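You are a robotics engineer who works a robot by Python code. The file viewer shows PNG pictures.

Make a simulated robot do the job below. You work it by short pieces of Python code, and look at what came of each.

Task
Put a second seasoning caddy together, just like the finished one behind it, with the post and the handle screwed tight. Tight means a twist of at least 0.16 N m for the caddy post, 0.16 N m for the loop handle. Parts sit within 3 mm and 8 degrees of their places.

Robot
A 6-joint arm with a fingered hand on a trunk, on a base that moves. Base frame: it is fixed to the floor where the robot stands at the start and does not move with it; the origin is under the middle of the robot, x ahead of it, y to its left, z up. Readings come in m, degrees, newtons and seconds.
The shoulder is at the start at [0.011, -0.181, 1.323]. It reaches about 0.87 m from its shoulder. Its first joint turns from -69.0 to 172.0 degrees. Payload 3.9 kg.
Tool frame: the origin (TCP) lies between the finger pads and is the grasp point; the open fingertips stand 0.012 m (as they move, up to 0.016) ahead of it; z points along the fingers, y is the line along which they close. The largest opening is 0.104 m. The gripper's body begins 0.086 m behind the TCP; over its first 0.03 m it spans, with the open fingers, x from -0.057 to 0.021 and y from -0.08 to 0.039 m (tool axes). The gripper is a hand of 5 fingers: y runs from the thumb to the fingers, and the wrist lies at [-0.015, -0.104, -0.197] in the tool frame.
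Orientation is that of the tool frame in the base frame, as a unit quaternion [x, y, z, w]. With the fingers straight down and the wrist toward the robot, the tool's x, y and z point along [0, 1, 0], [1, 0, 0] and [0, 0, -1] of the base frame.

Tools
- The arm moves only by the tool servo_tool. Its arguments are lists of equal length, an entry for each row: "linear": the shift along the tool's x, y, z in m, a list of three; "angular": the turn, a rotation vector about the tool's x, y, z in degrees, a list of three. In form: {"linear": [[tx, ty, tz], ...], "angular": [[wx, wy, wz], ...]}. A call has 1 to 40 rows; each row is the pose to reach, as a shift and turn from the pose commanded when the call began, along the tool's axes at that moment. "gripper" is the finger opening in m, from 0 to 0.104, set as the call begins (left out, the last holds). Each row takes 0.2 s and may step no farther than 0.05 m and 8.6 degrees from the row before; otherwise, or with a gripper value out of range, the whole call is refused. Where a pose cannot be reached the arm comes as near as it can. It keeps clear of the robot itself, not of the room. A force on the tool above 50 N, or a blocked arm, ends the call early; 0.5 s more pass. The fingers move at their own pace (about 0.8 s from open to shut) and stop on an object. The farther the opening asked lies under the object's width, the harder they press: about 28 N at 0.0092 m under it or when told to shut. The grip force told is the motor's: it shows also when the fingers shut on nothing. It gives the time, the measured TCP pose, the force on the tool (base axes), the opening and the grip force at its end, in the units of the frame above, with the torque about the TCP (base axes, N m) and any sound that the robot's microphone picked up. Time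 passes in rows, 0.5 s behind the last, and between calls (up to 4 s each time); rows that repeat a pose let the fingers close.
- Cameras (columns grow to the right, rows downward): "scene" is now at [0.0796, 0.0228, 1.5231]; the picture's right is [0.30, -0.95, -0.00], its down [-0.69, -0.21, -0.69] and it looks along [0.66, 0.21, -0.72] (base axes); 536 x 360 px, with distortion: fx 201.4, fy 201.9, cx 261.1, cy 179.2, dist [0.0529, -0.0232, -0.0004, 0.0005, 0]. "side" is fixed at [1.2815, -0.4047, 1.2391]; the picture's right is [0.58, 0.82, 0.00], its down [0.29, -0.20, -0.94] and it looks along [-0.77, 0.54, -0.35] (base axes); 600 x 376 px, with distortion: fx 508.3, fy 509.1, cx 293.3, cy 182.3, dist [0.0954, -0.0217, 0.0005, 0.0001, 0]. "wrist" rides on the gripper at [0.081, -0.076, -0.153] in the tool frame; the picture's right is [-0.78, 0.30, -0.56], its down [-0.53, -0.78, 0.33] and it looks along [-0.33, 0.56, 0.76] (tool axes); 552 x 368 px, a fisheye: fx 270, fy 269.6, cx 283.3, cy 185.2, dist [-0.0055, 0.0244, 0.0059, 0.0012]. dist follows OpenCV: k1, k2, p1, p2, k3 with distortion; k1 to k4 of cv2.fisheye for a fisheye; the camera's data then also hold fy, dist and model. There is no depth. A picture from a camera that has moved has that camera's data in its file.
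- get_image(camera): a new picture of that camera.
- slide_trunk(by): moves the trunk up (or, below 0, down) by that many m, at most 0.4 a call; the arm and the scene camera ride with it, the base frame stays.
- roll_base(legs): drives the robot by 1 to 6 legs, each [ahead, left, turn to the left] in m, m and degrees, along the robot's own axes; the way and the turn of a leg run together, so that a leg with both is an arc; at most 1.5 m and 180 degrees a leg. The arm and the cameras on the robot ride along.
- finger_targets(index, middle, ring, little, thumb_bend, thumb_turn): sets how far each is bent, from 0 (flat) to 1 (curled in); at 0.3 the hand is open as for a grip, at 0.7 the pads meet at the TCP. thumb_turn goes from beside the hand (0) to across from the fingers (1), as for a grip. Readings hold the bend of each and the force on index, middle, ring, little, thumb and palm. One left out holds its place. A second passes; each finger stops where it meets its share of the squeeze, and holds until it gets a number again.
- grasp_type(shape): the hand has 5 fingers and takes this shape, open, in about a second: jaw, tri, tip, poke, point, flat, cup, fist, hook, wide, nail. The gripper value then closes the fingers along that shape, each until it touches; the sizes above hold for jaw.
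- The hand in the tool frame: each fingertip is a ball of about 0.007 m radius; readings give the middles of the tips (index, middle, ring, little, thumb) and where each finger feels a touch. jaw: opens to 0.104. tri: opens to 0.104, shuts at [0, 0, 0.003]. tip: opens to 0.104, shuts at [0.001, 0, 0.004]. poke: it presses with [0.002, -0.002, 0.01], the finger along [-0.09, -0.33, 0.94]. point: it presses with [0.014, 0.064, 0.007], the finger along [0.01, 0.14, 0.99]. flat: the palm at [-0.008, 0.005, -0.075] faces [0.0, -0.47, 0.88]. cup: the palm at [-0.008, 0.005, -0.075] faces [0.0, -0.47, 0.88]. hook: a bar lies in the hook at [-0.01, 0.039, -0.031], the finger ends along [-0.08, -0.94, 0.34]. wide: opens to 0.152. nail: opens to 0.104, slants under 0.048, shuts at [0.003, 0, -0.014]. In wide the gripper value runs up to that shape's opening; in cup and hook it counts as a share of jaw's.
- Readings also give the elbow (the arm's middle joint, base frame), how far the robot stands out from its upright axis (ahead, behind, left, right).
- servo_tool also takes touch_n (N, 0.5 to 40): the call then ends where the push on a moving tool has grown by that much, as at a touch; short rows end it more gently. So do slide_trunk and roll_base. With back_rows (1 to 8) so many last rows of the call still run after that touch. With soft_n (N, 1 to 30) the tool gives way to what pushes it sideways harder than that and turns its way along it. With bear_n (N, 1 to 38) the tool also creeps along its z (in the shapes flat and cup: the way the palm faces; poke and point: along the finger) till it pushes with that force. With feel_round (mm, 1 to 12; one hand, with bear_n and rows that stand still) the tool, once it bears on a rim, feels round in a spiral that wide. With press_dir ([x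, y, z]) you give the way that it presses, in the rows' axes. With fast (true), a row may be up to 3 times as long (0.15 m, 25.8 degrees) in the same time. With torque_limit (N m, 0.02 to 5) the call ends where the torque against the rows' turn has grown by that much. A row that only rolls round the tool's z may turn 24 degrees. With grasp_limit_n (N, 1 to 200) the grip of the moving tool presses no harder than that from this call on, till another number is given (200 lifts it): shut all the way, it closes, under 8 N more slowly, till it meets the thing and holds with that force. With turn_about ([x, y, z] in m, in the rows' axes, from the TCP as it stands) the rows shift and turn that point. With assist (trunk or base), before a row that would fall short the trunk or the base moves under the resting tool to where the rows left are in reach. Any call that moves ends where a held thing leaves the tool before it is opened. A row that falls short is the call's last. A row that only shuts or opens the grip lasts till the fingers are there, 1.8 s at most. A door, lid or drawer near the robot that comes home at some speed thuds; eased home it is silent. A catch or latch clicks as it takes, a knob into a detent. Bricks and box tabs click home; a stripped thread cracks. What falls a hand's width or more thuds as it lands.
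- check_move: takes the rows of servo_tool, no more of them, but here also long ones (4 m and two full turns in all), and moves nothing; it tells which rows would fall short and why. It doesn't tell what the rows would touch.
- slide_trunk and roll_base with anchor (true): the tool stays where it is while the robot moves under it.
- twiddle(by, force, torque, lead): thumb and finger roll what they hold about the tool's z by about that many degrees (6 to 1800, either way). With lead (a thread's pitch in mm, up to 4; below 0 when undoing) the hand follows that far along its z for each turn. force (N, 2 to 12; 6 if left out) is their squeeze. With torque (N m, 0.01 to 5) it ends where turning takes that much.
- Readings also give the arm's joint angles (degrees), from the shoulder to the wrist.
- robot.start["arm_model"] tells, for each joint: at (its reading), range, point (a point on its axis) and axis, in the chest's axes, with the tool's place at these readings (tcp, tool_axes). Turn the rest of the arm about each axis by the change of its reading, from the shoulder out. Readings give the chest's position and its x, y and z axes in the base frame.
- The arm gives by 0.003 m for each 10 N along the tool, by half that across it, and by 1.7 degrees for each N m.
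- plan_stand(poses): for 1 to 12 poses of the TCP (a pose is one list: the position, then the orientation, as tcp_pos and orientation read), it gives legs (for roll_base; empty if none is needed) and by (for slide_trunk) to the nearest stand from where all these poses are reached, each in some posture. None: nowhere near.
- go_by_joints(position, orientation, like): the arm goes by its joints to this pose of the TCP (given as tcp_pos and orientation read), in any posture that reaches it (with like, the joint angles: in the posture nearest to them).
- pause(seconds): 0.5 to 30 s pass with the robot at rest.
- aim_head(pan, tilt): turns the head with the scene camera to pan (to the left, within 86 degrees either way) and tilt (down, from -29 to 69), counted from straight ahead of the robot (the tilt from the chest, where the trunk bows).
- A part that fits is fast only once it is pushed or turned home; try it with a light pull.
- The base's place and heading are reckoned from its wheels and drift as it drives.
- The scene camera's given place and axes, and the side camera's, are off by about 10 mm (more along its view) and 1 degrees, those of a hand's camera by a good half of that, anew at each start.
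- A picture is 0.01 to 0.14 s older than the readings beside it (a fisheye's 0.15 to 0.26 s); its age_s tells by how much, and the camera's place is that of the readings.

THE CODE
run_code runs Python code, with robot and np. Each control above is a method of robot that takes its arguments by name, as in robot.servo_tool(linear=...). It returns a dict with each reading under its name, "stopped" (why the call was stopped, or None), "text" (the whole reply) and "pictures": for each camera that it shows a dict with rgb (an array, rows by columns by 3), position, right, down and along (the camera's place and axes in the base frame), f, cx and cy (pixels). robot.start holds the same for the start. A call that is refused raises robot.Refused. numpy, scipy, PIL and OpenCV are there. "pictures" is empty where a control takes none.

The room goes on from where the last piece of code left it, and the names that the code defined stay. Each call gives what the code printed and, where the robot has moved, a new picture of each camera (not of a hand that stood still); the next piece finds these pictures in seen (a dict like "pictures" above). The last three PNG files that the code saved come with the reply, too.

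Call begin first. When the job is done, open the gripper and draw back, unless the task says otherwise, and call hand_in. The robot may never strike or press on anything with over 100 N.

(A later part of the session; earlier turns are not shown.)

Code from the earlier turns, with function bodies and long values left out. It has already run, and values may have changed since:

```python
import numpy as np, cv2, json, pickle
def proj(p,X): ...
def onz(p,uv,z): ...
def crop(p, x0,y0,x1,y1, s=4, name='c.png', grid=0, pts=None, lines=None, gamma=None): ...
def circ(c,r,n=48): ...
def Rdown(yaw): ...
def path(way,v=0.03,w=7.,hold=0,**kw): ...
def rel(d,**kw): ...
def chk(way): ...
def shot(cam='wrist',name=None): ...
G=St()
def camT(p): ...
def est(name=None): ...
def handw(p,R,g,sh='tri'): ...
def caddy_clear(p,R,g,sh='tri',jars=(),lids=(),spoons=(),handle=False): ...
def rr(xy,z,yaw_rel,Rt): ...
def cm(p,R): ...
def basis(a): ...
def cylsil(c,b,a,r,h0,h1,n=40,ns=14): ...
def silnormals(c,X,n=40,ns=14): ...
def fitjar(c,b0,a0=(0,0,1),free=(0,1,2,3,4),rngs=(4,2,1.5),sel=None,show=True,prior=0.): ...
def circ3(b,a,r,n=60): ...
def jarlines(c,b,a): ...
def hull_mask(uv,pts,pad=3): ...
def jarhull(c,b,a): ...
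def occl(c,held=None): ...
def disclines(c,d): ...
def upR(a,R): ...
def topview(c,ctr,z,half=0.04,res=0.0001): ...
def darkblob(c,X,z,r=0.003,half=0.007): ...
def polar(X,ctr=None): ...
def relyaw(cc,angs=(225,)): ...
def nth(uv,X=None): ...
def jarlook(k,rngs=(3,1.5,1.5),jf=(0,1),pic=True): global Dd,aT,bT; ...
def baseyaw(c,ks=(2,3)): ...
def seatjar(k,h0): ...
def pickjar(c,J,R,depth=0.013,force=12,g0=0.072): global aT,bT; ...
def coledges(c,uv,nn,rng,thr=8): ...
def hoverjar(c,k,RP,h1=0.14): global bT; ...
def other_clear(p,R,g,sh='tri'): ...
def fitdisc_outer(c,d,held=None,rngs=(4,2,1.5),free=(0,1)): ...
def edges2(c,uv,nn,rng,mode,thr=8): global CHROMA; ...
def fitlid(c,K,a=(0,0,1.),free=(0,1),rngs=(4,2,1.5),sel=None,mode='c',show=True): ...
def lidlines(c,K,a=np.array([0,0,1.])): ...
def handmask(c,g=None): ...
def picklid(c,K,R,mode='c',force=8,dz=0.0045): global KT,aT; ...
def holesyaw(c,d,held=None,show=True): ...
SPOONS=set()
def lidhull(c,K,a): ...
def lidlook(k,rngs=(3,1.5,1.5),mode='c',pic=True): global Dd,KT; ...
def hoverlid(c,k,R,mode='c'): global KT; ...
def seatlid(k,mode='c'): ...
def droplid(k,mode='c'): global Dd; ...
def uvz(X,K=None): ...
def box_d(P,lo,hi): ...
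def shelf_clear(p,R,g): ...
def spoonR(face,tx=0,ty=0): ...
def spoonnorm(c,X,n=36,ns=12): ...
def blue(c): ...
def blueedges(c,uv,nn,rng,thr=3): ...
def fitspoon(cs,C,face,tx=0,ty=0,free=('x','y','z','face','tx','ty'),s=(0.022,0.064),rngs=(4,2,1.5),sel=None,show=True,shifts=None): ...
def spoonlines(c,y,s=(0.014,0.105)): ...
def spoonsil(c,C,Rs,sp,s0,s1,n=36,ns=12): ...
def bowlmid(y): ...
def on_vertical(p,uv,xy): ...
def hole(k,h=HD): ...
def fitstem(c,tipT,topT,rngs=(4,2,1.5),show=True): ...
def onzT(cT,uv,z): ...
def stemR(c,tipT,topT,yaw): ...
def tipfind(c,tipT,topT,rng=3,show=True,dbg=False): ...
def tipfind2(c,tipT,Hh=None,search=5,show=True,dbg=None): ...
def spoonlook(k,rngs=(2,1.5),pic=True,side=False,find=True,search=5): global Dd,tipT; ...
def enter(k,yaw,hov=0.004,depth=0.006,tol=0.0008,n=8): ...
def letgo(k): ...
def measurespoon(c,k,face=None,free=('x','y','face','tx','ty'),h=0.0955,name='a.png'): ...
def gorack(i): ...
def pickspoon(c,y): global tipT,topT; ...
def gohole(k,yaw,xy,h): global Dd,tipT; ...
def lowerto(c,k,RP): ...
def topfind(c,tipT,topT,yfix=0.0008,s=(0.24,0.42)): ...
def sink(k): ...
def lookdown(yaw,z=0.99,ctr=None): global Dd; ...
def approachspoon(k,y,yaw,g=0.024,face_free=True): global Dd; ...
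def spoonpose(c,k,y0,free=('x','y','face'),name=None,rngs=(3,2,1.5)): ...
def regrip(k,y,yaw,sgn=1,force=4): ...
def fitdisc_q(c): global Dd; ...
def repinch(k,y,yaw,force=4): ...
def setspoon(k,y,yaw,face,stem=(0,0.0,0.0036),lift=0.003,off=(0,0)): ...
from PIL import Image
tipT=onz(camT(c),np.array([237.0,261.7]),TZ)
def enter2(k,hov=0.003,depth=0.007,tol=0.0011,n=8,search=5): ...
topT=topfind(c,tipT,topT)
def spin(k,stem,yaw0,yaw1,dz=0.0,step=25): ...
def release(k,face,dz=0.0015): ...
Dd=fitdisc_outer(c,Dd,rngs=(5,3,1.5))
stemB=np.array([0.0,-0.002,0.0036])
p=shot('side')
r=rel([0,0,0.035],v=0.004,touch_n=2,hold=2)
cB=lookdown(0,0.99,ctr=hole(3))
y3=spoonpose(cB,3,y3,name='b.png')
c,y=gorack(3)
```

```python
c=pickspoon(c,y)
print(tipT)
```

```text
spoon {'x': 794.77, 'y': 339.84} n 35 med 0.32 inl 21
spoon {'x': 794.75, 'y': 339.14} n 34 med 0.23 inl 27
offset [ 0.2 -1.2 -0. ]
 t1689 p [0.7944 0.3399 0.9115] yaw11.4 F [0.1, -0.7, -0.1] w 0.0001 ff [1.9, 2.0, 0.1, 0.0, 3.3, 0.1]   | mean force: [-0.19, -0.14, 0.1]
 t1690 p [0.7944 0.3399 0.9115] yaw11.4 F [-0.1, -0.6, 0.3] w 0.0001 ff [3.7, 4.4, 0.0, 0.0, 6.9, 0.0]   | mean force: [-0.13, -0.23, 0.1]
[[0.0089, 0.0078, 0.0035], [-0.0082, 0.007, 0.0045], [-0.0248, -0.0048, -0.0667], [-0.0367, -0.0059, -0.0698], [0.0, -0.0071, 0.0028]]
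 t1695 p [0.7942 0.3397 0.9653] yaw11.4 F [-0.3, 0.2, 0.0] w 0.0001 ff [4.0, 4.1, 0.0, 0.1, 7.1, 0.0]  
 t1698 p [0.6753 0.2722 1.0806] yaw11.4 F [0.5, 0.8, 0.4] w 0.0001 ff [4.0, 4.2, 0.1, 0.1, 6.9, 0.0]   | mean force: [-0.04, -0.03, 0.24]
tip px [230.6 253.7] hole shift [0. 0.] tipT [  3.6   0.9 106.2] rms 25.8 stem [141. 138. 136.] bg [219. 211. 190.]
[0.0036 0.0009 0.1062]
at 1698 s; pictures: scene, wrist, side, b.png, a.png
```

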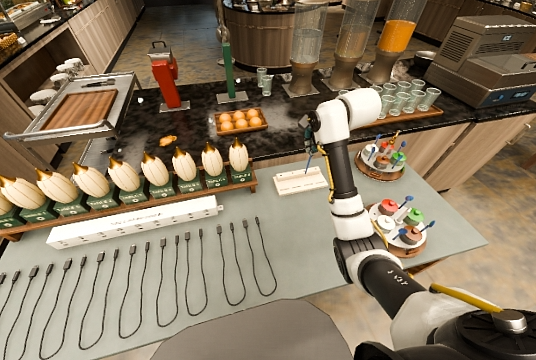

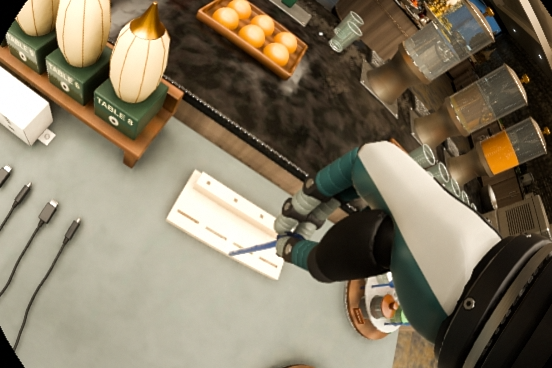

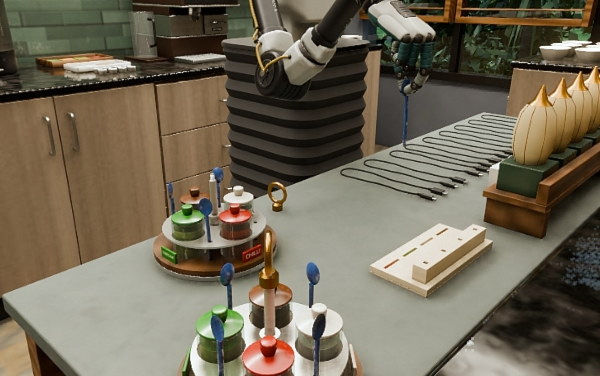

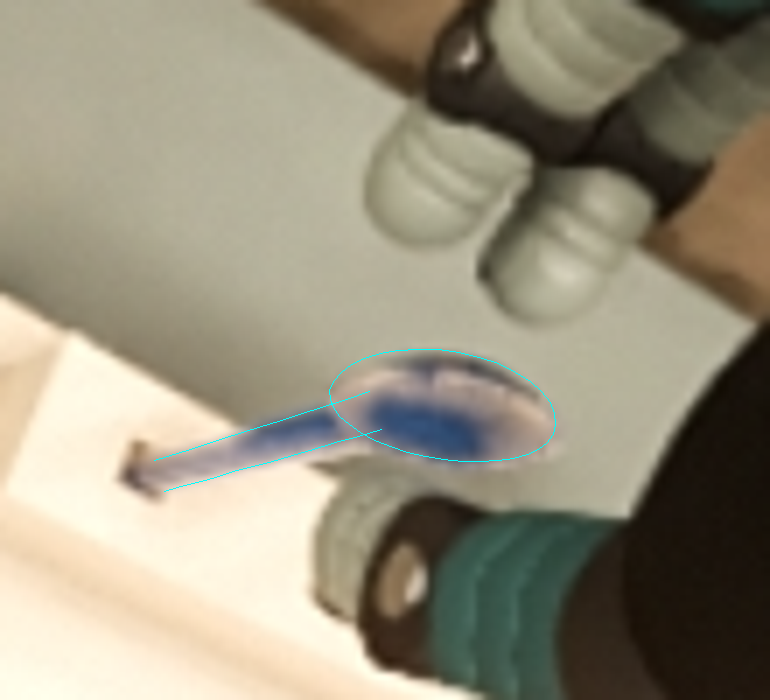

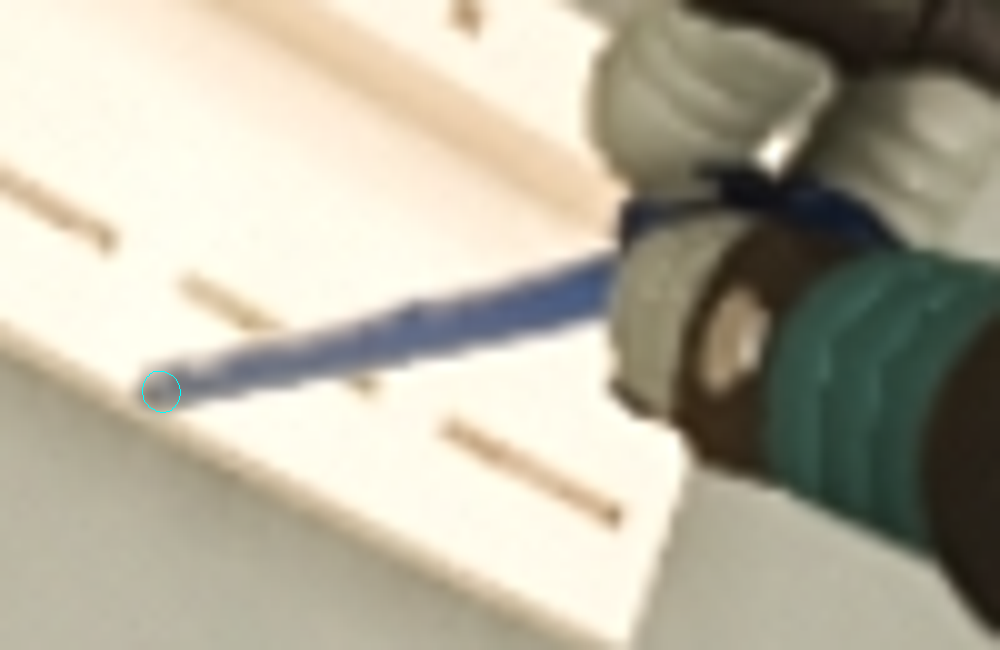

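```python
for yaw in (-85,-50,-20,10,57,85):
    print(yaw,caddy_clear(hole(0,0.0955),Rdown(yaw),0.024,'tri',(),(0,1,2,3),(1,2,3)))
c,RP=gohole(0,-20,(0.54,-0.33),11.5)
print(Dd)
tipT,x=tipfind2(c,tipT,None,search=6); topT=topfind(c,tipT,topT); print(topT)
crop(c,215,215,315,280,10,'a.png',lines=[proj(camT(c),circ3(tipT,tipT-topT,0.0022)),proj(camT(c),np.array([tipT,topT]))])
```

```text
-85 {'post': 20, 'disc': 50, 'hub': 49, 'l0': 12, 'l1': 19, 'l2': 68, 'l3': 60, 's1': 45, 's2': 87, 's3': 46}
-50 {'post': 14, 'disc': 50, 'hub': 55, 'l0': 12, 'l1': 17, 'l2': 78, 'l3': 67, 's1': 61, 's2': 78, 's3': 43}
-20 {'post': 27, 'disc': 50, 'hub': 63, 'l0': 12, 'l1': 13, 'l2': 75, 'l3': 75, 's1': 57, 's2': 90, 's3': 45}
10 {'post': 38, 'disc': 50, 'hub': 55, 'l0': 17, 'l1': 12, 'l2': 67, 'l3': 77, 's1': 51, 's2': 104, 's3': 46}
57 {'post': 23, 'disc': 50, 'hub': 50, 'l0': 16, 'l1': 16, 'l2': 66, 'l3': 66, 's1': 63, 's2': 92, 's3': 63}
85 {'post': 29, 'disc': 50, 'hub': 52, 'l0': 13, 'l1': 21, 'l2': 72, 'l3': 65, 's1': 76, 's2': 97, 's3': 53}
[-0.019  0.231 11.5  ] 0.207
roll t1700 p [0.5952 0.255  1.0811] yaw11.4 F [0.0, -0.3, -0.2] w 0.0007 ff [4.0, 4.3, 0.1, 0.1, 7.1, 0.0]  
  base [0.029, 0.4467, 11.6] q [29.5, 16.3, 0.0, 112.0, 16.5, -103.4, 6.2]
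roll t1703 p [0.5448 0.0338 1.0812] yaw11.2 F [-0.5, -0.2, 0.1] w 0.0009 ff [4.4, 4.1, 0.0, 0.0, 7.2, 0.1]  
  base [-0.0217, 0.2252, 11.3] q [29.5, 16.5, 0.0, 112.1, 16.6, -103.4, 6.3]
(np.float64(0.0), np.float64(12.0), array([ 21.,   7.,   0.,  87., -12., -76.,  30.]))
 t1706 p [0.5822 0.028  1.0493] yaw-19.8 F [0.7, 0.0, 0.3] w 0.0009 ff [4.3, 4.2, 0.0, 0.0, 7.1, 0.0]   | mean force: [-0.19, -0.02, 0.02]
disc [ 0.5358 -0.0397  0.8531 11.6     0.0561  0.0275  0.0901] n 83 med 0.16 inl 74
holes [(0, (70.7, 56.85))]
[ 0.5358 -0.0397  0.8531 11.6     0.0561  0.0275  0.0901]
tip px [228.7 259.5] hole shift [0. 0.] tipT [  3.1  -5.8 106.2] rms 36.8 stem [89. 46. 16.] bg [183. 157. 146.]
[0.0032 0.0008 0.0036]
at 1706 s; pictures: scene, wrist, side, b.png, a.png
```

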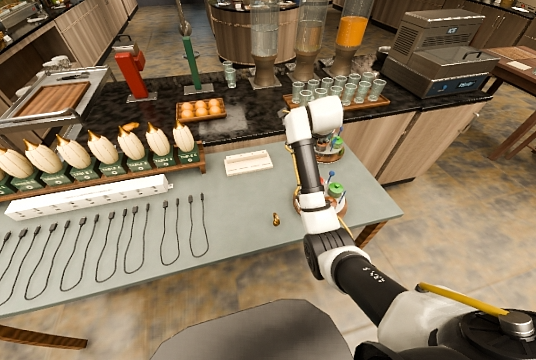

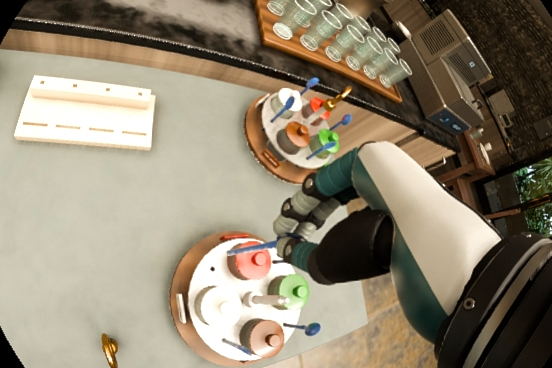

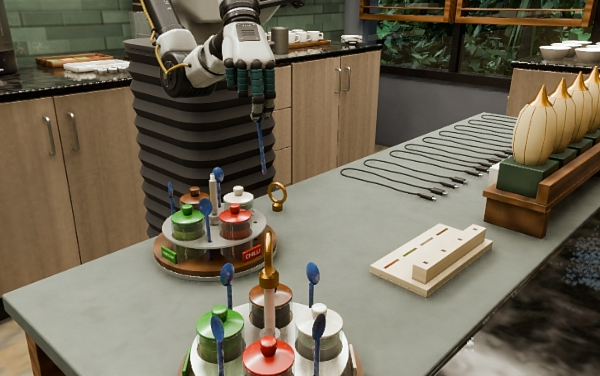

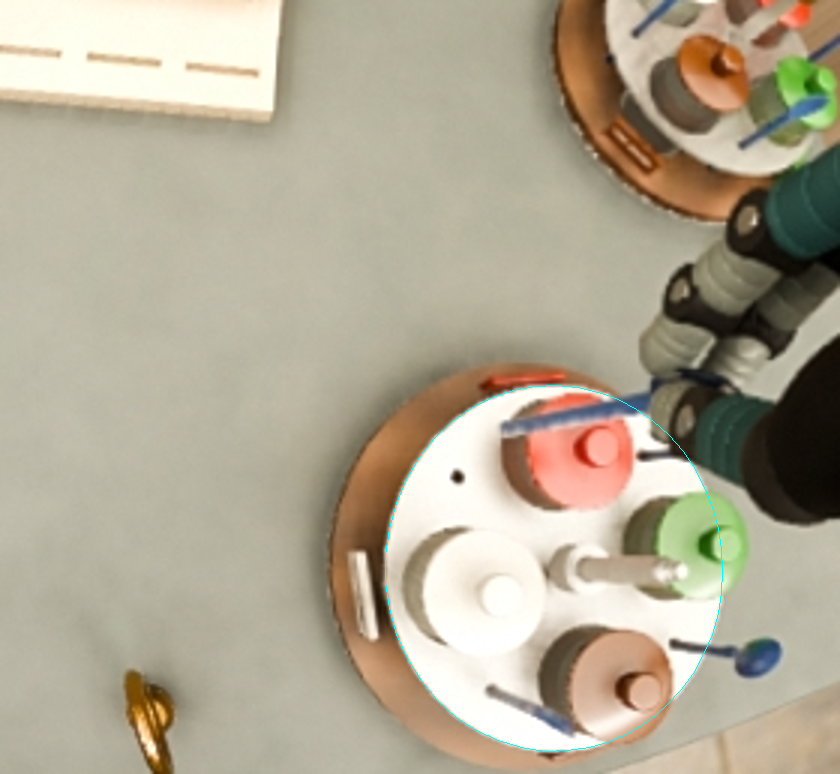

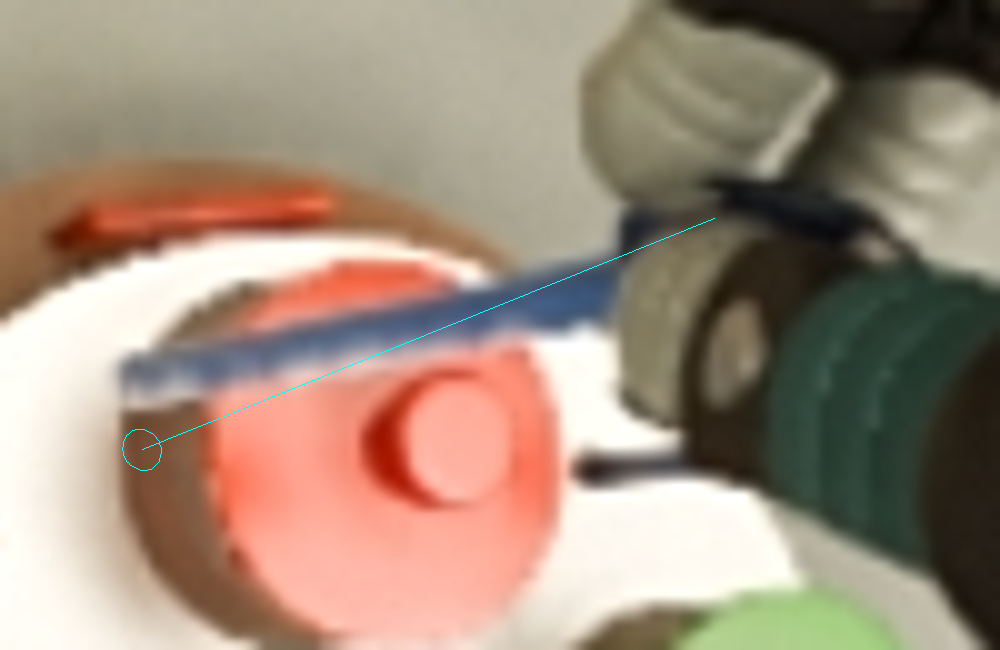

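```python
TZ=0.1068
tipT=onz(camT(c),np.array([228.5,252.2]),TZ); topT=topfind(c,tipT,topT); print(tipT,topT)
RP=stemR(c,tipT,topT,-20)
c,T,Hh=lowerto(c,0,RP)
```

```text
[0.0062 0.0014 0.1068] [-0.0028  0.0008  0.0036]
 t1710 p [0.5767 0.0218 0.9762] yaw-20.2 F [0.8, -0.6, 0.1] w 0.0002 ff [4.6, 4.4, 0.0, 0.1, 7.5, 0.0]  
t1710.4 tipT [5.3 2.9] tip - hole mm [ 2.  -2.9 15.3] tilt deg [ 0.64 -0.79]
at 1710 s; pictures: scene, wrist, side, a.png, c.png
```

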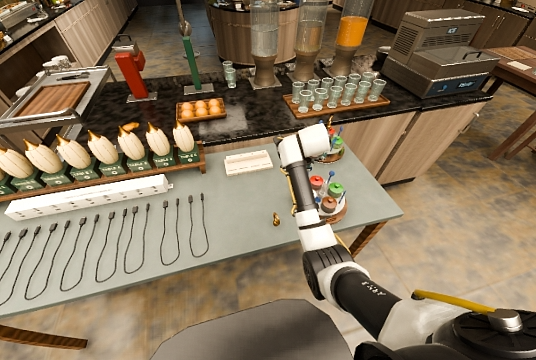

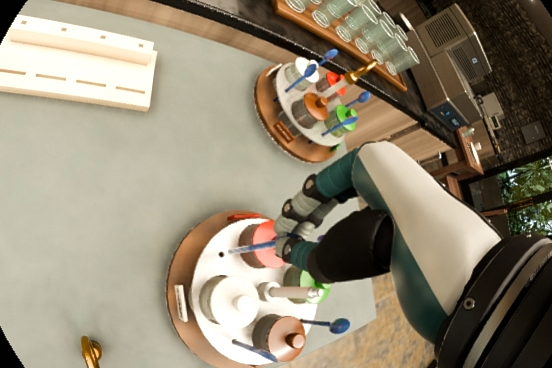

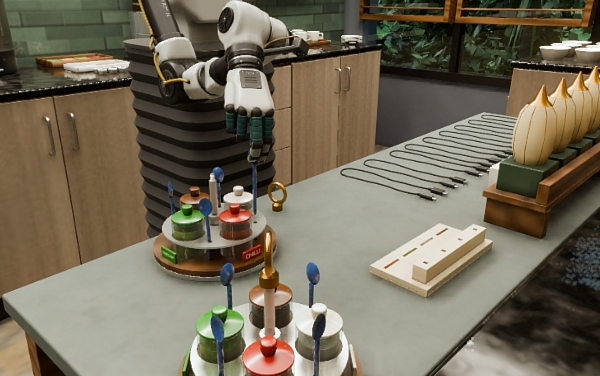

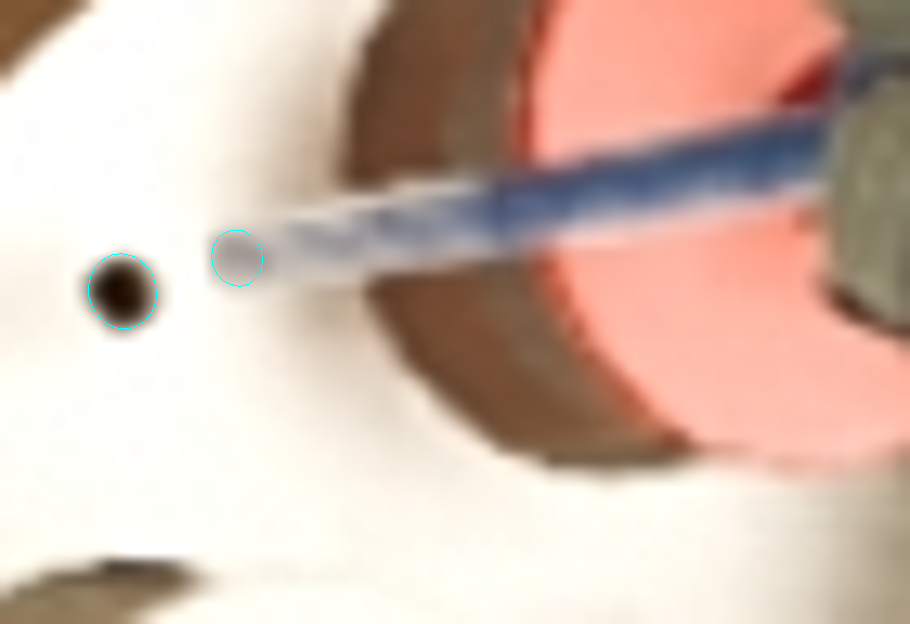

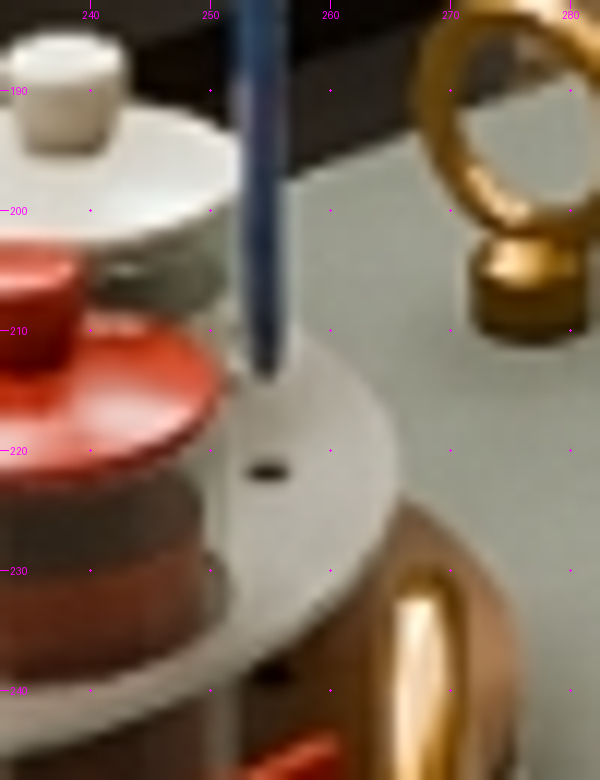

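```python
tipT=onz(camT(c),proj(camT(c),tipT),0.1055); TZ=0.1055; topT=topfind(c,tipT,topT); print(topT)
c,T,Hh=spoonlook(0,pic=False); e=T-Hh
rel([-e[0],-e[1],0.009-e[2]],v=0.004,hold=3,quiet=True)
r=enter2(0,hov=0.0035,search=4)
c,T,Hh=spoonlook(0,find=False,side=True)
```

```text
[-0.0012  0.0008  0.0036]
t1710.4 tipT [5.8 2.5] tip - hole mm [ 1.8 -2.2 16.6] tilt deg [ 0.22 -1.25]
t1711.7 tipT [5.7 2.4] tip - hole mm [-0.2  0.2 10.1] tilt deg [ 0.16 -1.28]
t1712.6 tipT [5.4 1.9] tip - hole mm [-1.2 -0.6  3.1] tilt deg [-0.15 -1.35]
t1713.4 tipT [5.1 2.1] tip - hole mm [ 0.5 -0.8  2.7] tilt deg [-0.13 -1.57]
 t1715 p [0.5755 0.0237 0.9532] yaw-20.2 F [-0.1, 0.3, -0.6] w 0.0002 ff [3.9, 4.2, 0.0, 0.0, 6.8, 0.0]   | mean force: [-0.14, 0.03, 0.27]
t1714.8 tipT [5.1 2.1] tip - hole mm [-0.5  0.9 -6.1] tilt deg [-0.07 -1.52]
at 1715 s; pictures: scene, wrist, side, b.png, a.png, c.png
```

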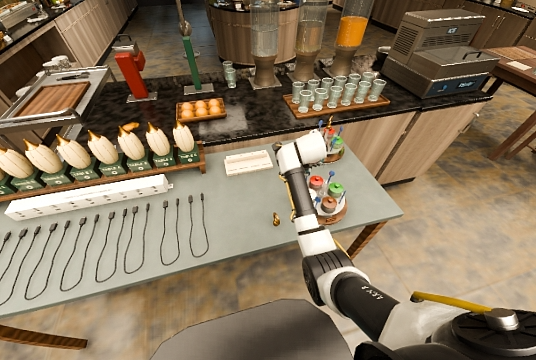

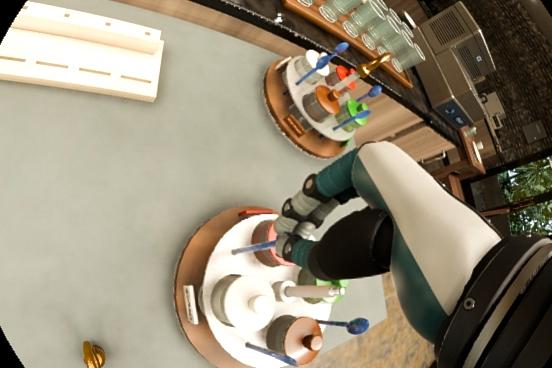

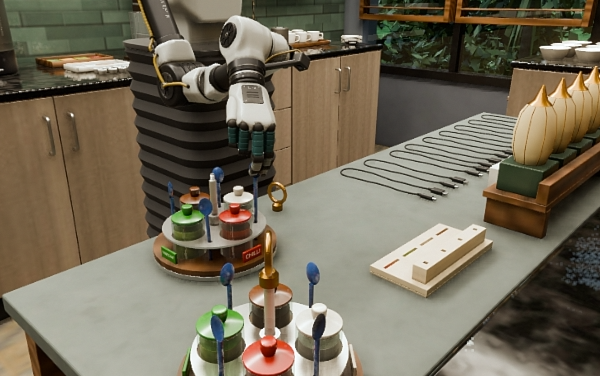

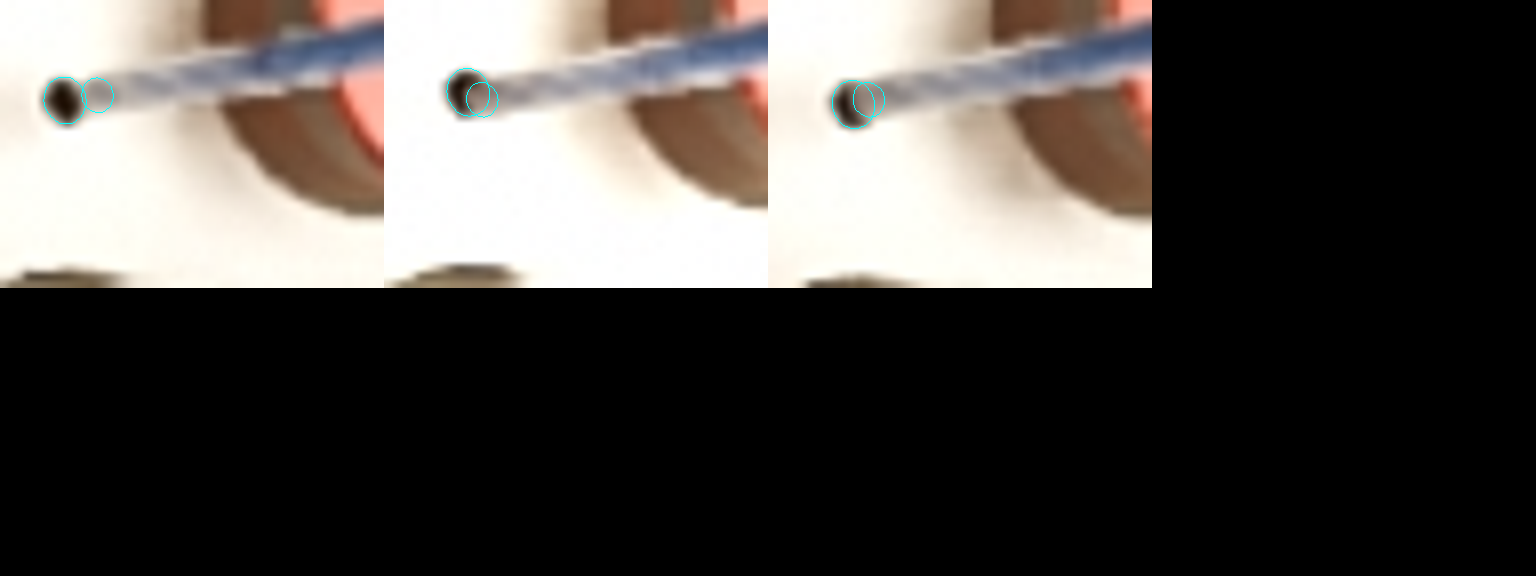

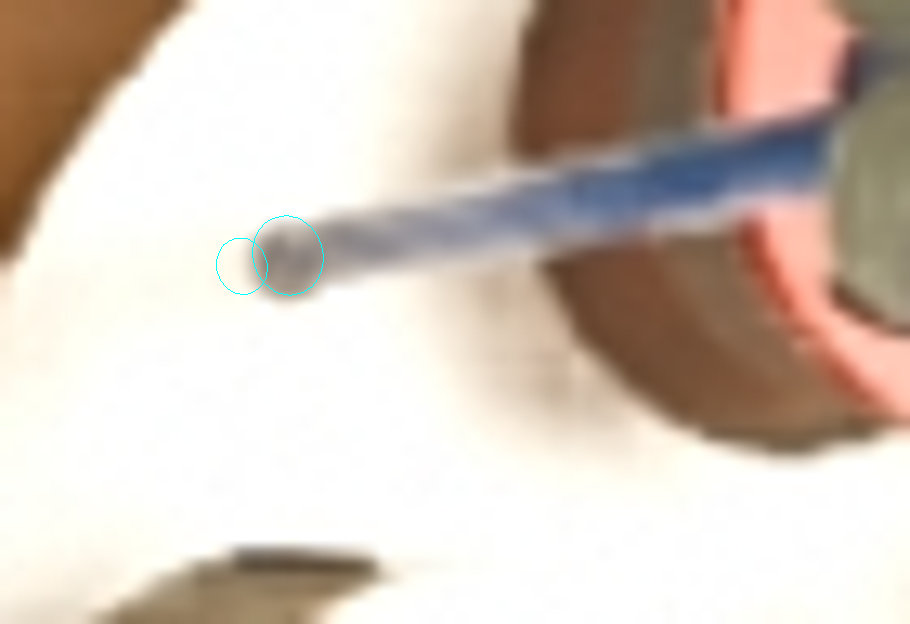

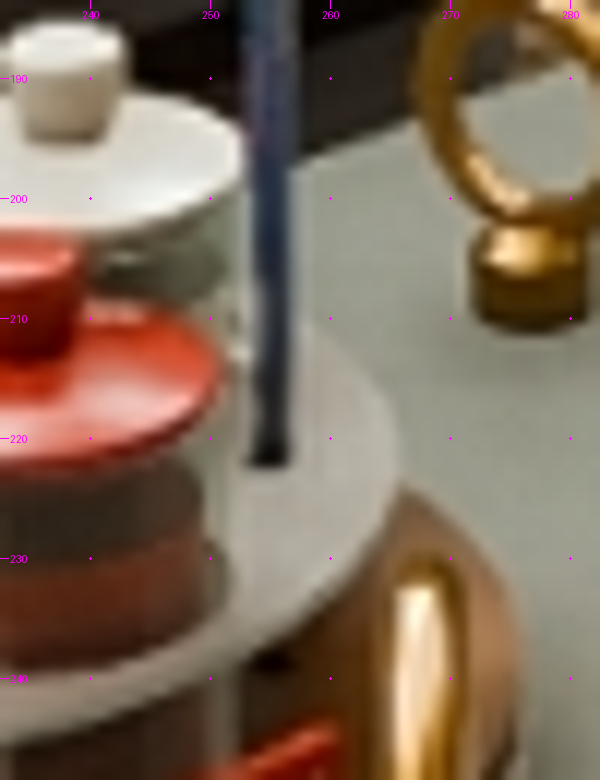

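```python
topT=topfind(c,tipT,topT); print(topT)
print(caddy_clear(np.r_[hole(0,0.096)],G.R,0.003,'tri',(),(0,1,2,3),(1,2,3)))
c,hp=sink(0)
p=shot('side'); crop(p,230,170,280,255,10,'c.png',grid=10)
```

```text
[-0.0014  0.0008  0.0036]
{'post': 32, 'disc': 50, 'hub': 60, 'l0': 15, 'l1': 17, 'l2': 79, 'l3': 75, 's1': 66, 's2': 95, 's3': 50}
t1714.8 tipT [5.1 2.1] tip - hole mm [-0.5  1.  -6.1] tilt deg [-0.04 -1.42]
  pinch-hole [-0.4  3.5 95.9]
t1716.6 tipT [5.1 2.1] tip - hole mm [ -0.5  -2.2 -14.3] tilt deg [-0.08 -1.42]
  pinch-hole [-0.4  0.3 87.8]
t1718.2 tipT [5.1 2.1] tip - hole mm [ -0.   -2.9 -23.4] tilt deg [-0.06 -1.38]
  pinch-hole [ 0.1 -0.4 78.7]
!! err 0.0036 0.3
 t1724 p [0.577  0.0211 0.9174] yaw-20.2 F [0.0, 0.1, 0.8] w 0.0002 ff [2.9, 4.9, 0.0, 0.1, 6.9, 0.1] STOP:stopped in row 21: the force on the tool changed by as much  
t1724.4 tipT [5.1 2.1] tip - hole mm [  0.7  -2.2 -41.5] tilt deg [-0.05 -1.41]
pinch rel hole [ 0.8  0.3 60.6] pinch h 93.6
at 1724 s; pictures: scene, wrist, side, a.png, c.png
```

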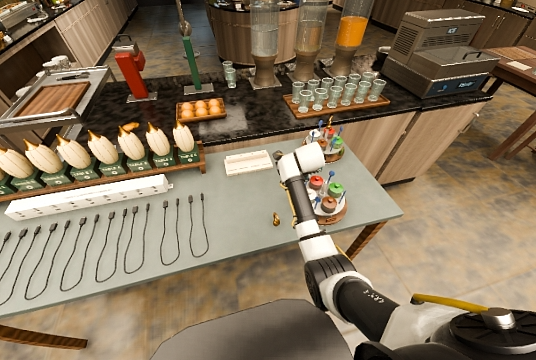

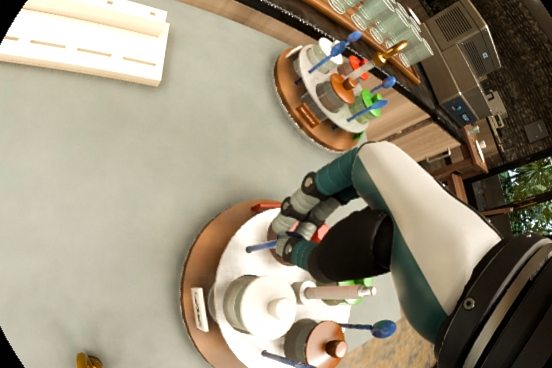

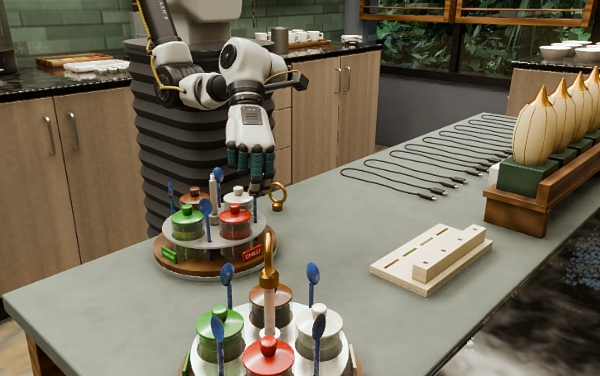

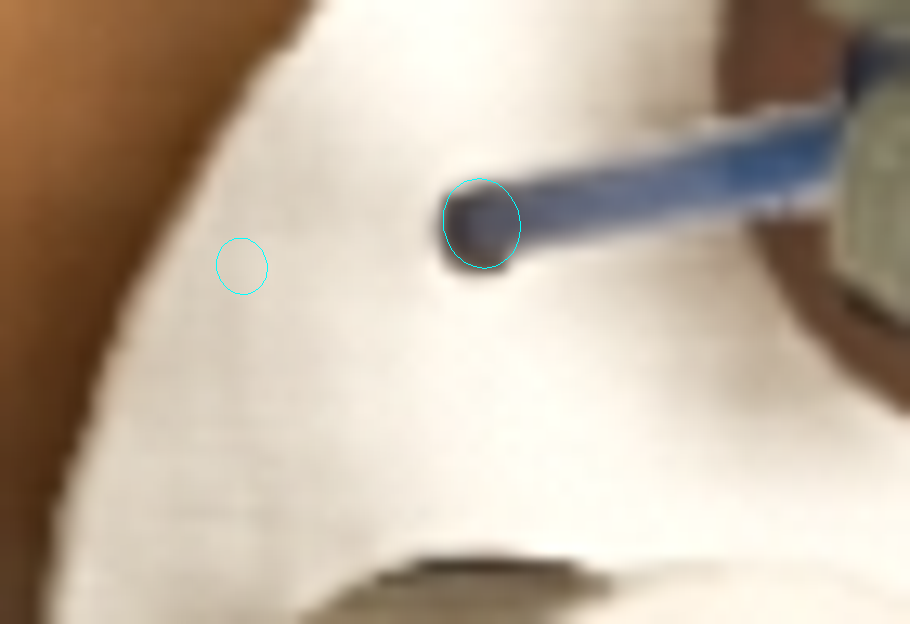

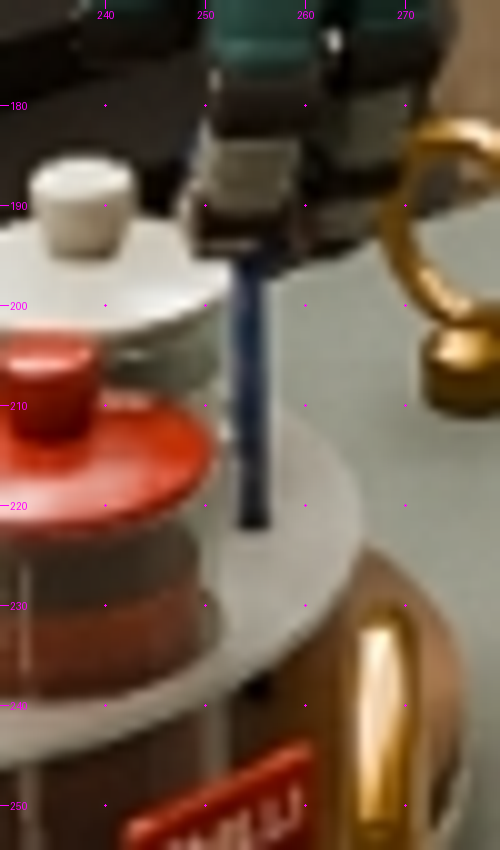

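```python
print(chk([(hole(0,0.098),Rdown(-50)),(hole(0,0.098),Rdown(-83))]))
c=spin(0,topT,-20,-83,dz=0.0015)
crop(c,225,205,325,280,9,'a.png')
c,y0=release(0,97)
r=rel([0,0,0.035],v=0.004,touch_n=2,hold=3); SPOONS.add(0)
c=est(); fitdisc_q(c); y0=spoonpose(c,0,y0,name='b.png')
```

```text
(np.float64(0.0), np.float64(17.0), array([ 38.,  -2.,   0.,  58., -38., -98.,  91.]))
  yaw -41 pinch-hole [-0.4 -0.5] [-0.41, -0.21, -0.38] [3.3, 4.5, 0.0, 0.0, 6.8, 0.0] None
  yaw -62 pinch-hole [-1.  1.] [-0.09, -0.32, -0.1] [3.4, 4.6, 0.0, 0.0, 6.8, 0.0] None
  yaw -83 pinch-hole [ 0.4 -0. ] [-0.39, 0.02, -0.29] [3.4, 4.5, 0.0, 0.0, 6.8, 0.1] None
  spoon 0 offset mm [-2.3 -0. ] face 81.2 err 24.6
 t1741 p [0.5781 0.0205 0.9511] yaw-82.9 F [-0.4, 0.1, 0.2] w 0.0226 ff [0.0, 0.0, 0.1, 0.1, 0.1, 0.1]   | mean force: [0.04, 0.05, -0.01]
  spoon 0 offset mm [-1.8  0.1] face 83.5 err 26.9
at 1741 s; pictures: scene, wrist, side, a.png, c.png, b.png
```

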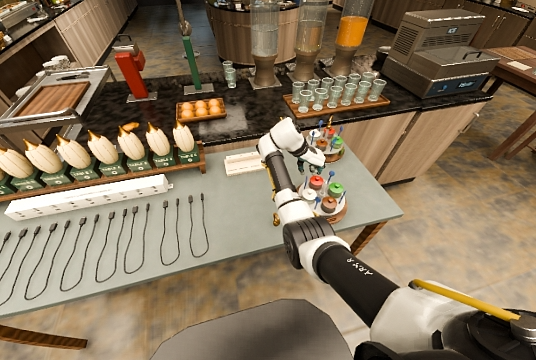

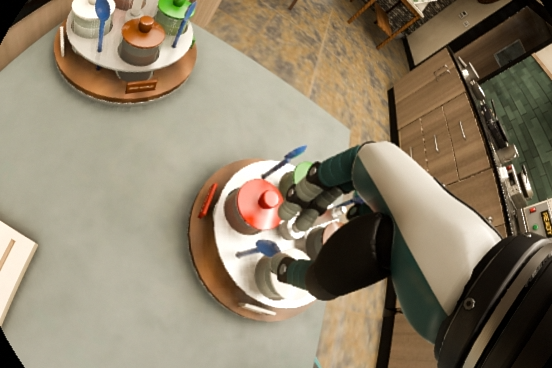

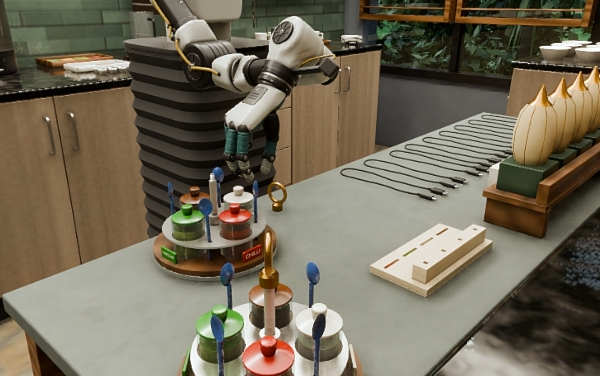

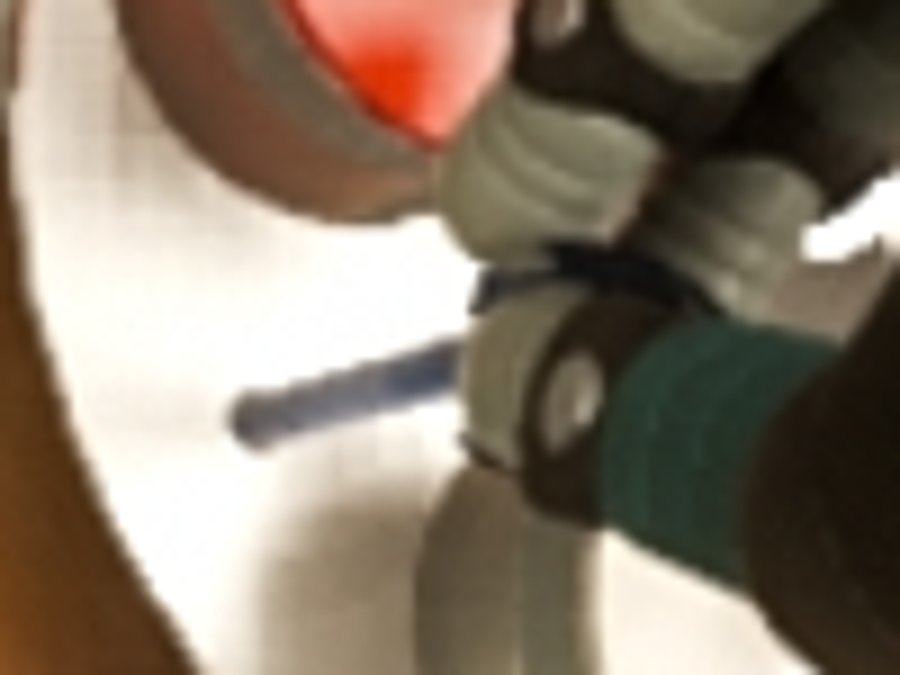

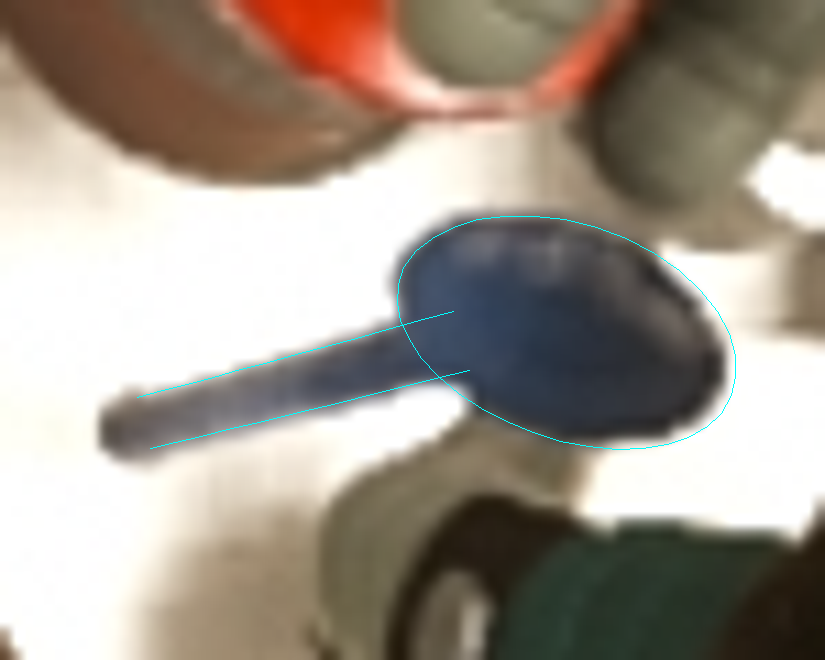

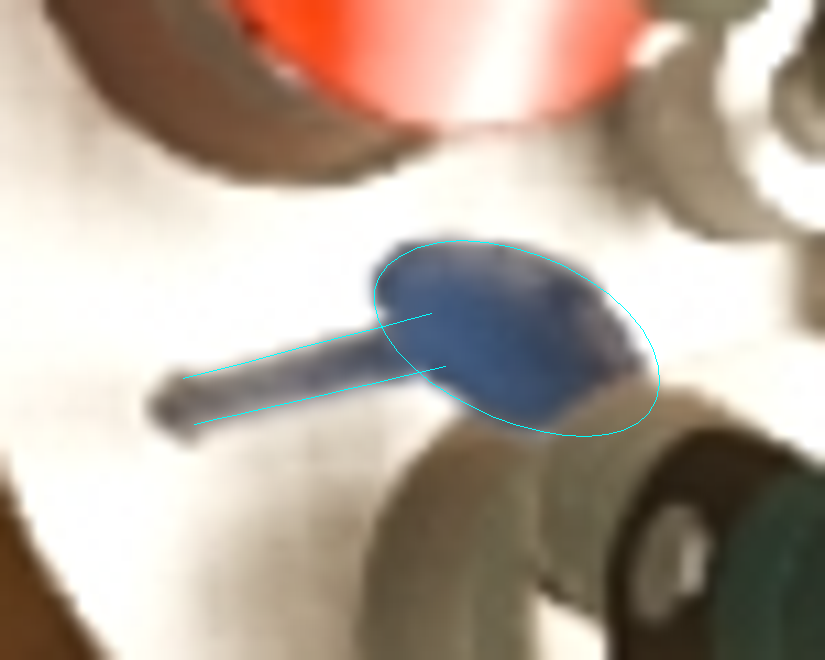

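```python
way=[(np.r_[hole(0)[:2],1.0],Rdown(a)) for a in (-83,-40,0,40,80)]
print(chk(way+[(hole(0,0.098),Rdown(80)),(hole(0,0.098),Rdown(56))]))
r=path(way,v=0.012,w=7,hold=3)
c=est(); Dd=fitdisc_outer(c,Dd,rngs=(5,3,1.5))
y0[:2]=hole(0)[:2]*1000+[-1.8,0]
c=approachspoon(0,y0,80); y0=spoonpose(c,0,y0,name='b.png',rngs=(4,3,2,1.5))
```

```text
(np.float64(0.1), np.float64(8.0), array([ 29.,  24.,   0.,  79.,  50., -83., -46.]))
 t1748 p [0.5749 0.0169 1.0009] yaw80.0 F [0.2, 0.3, -0.4] w 0.0225 ff [0.0, 0.0, 0.0, 0.0, 0.0, 0.0]   | mean force: [-0.32, -0.11, -0.2]
disc [ 0.5359 -0.0429  0.8531 11.6     0.0561  0.0275  0.0901] n 67 med 0.22 inl 63
  spoon 0 offset mm [0.2 1.4] face 82.3 err 25.7
at 1750 s; pictures: scene, wrist, side, b.png
```

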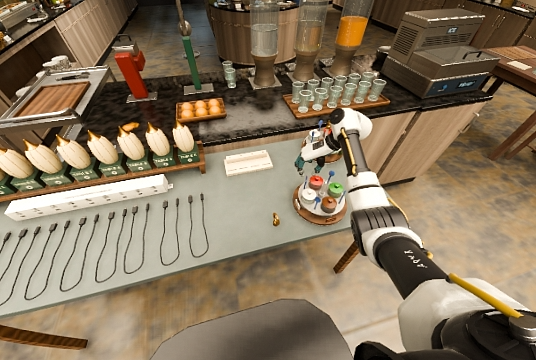

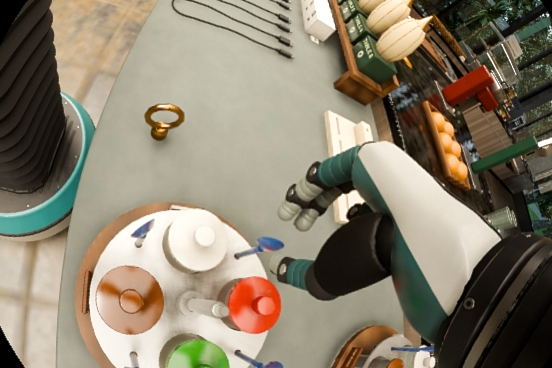

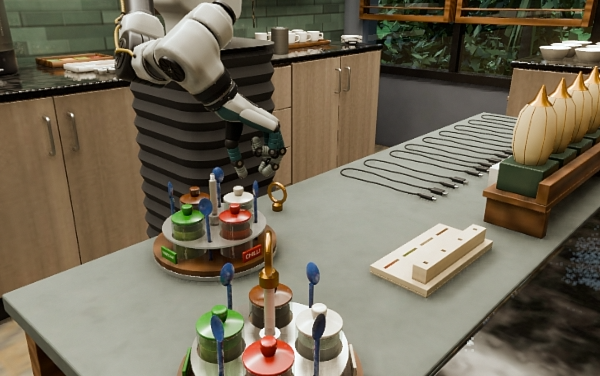

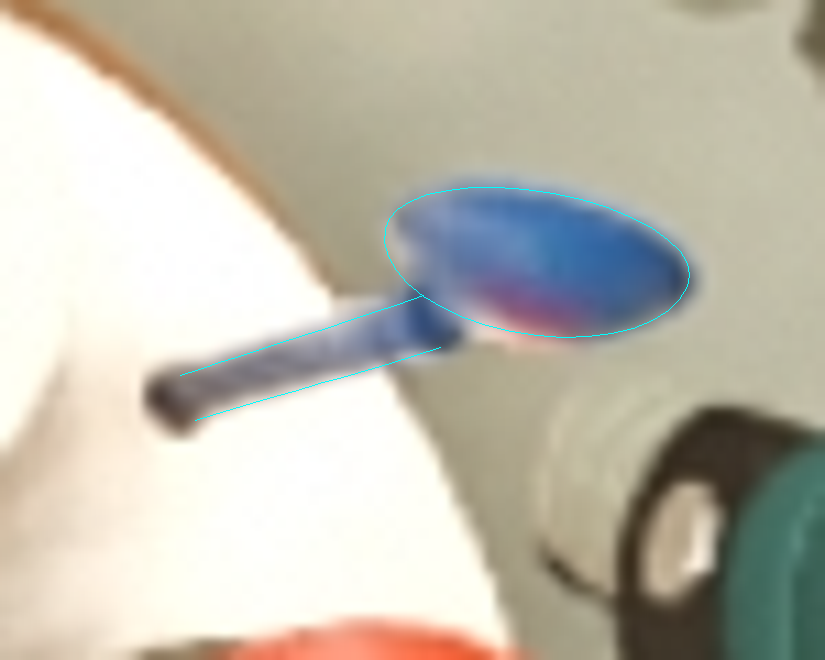

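```python
y0=regrip(0,y0,81)
stemB=np.array([0.0,-0.001,0.0036])
c=spin(0,stemB,81,58.5)
crop(c,240,210,320,270,10,'c.png',lines=[proj(c,np.array([hole(0),hole(0,0.09)])),proj(c,circ(hole(0),0.0032))])
I_=Image.open('c.png').copy()
c,y0=release(0,56.6,dz=0)
r=rel([0,0,0.035],v=0.004,touch_n=2,hold=2); assert r['stopped'] is None
rel([0,0,0.04],v=0.01,quiet=True)
cB=lookdown(30,1.02,ctr=hole(0))
fitdisc_q(cB)
y0=spoonpose(cB,0,y0,name='b.png'); I_.save('c.png')
```

```text
spoon 0 offset mm [-0.3  1.5] face 83.3 err 26.7
  spoon 0 offset mm [1.6 3.4] face 80.1 err 23.5
  offset in tool [-1.6  2.5  0.4]
 t1762 p [0.577  0.0217 0.9178] yaw81.1 F [0.4, -0.2, 0.2] w 0.0002 ff [3.2, 3.2, 0.1, 0.0, 6.3, 0.0]   | mean force: [-0.07, -0.02, 0.44]
[[0.0097, 0.0059, 0.0054], [-0.0076, 0.0061, 0.0047], [-0.0241, -0.0063, -0.0615], [-0.0357, -0.0074, -0.0664], [-0.0002, -0.0101, 0.0042]]
  yaw 58 pinch-hole [-1.1 -1.5] [0.29, -0.32, 0.18] [2.9, 3.2, 0.0, 0.1, 6.0, 0.1] None
  spoon 0 offset mm [-3.5  1.1] face 63.6 err 7.0
 t1772 p [0.5763 0.0174 0.9539] yaw58.8 F [-0.7, -0.1, -1.1] w 0.0237 ff [0.1, 0.1, 0.1, 0.0, 0.0, 0.0]   | mean force: [-0.1, -0.2, -0.34]
(np.float64(0.0), np.float64(25.0), array([ 52.,  21.,   0.,  57.,  32., -78., -29.]))
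disc [ 0.536  -0.0417  0.8531 11.6     0.0561  0.0275  0.0901] n 48 med 0.13 inl 45
  spoon 0 offset mm [-5.6  0.7] face 59.2 err 2.6
at 1777 s; pictures: scene, wrist, side, a.png, b.png, c.png
```

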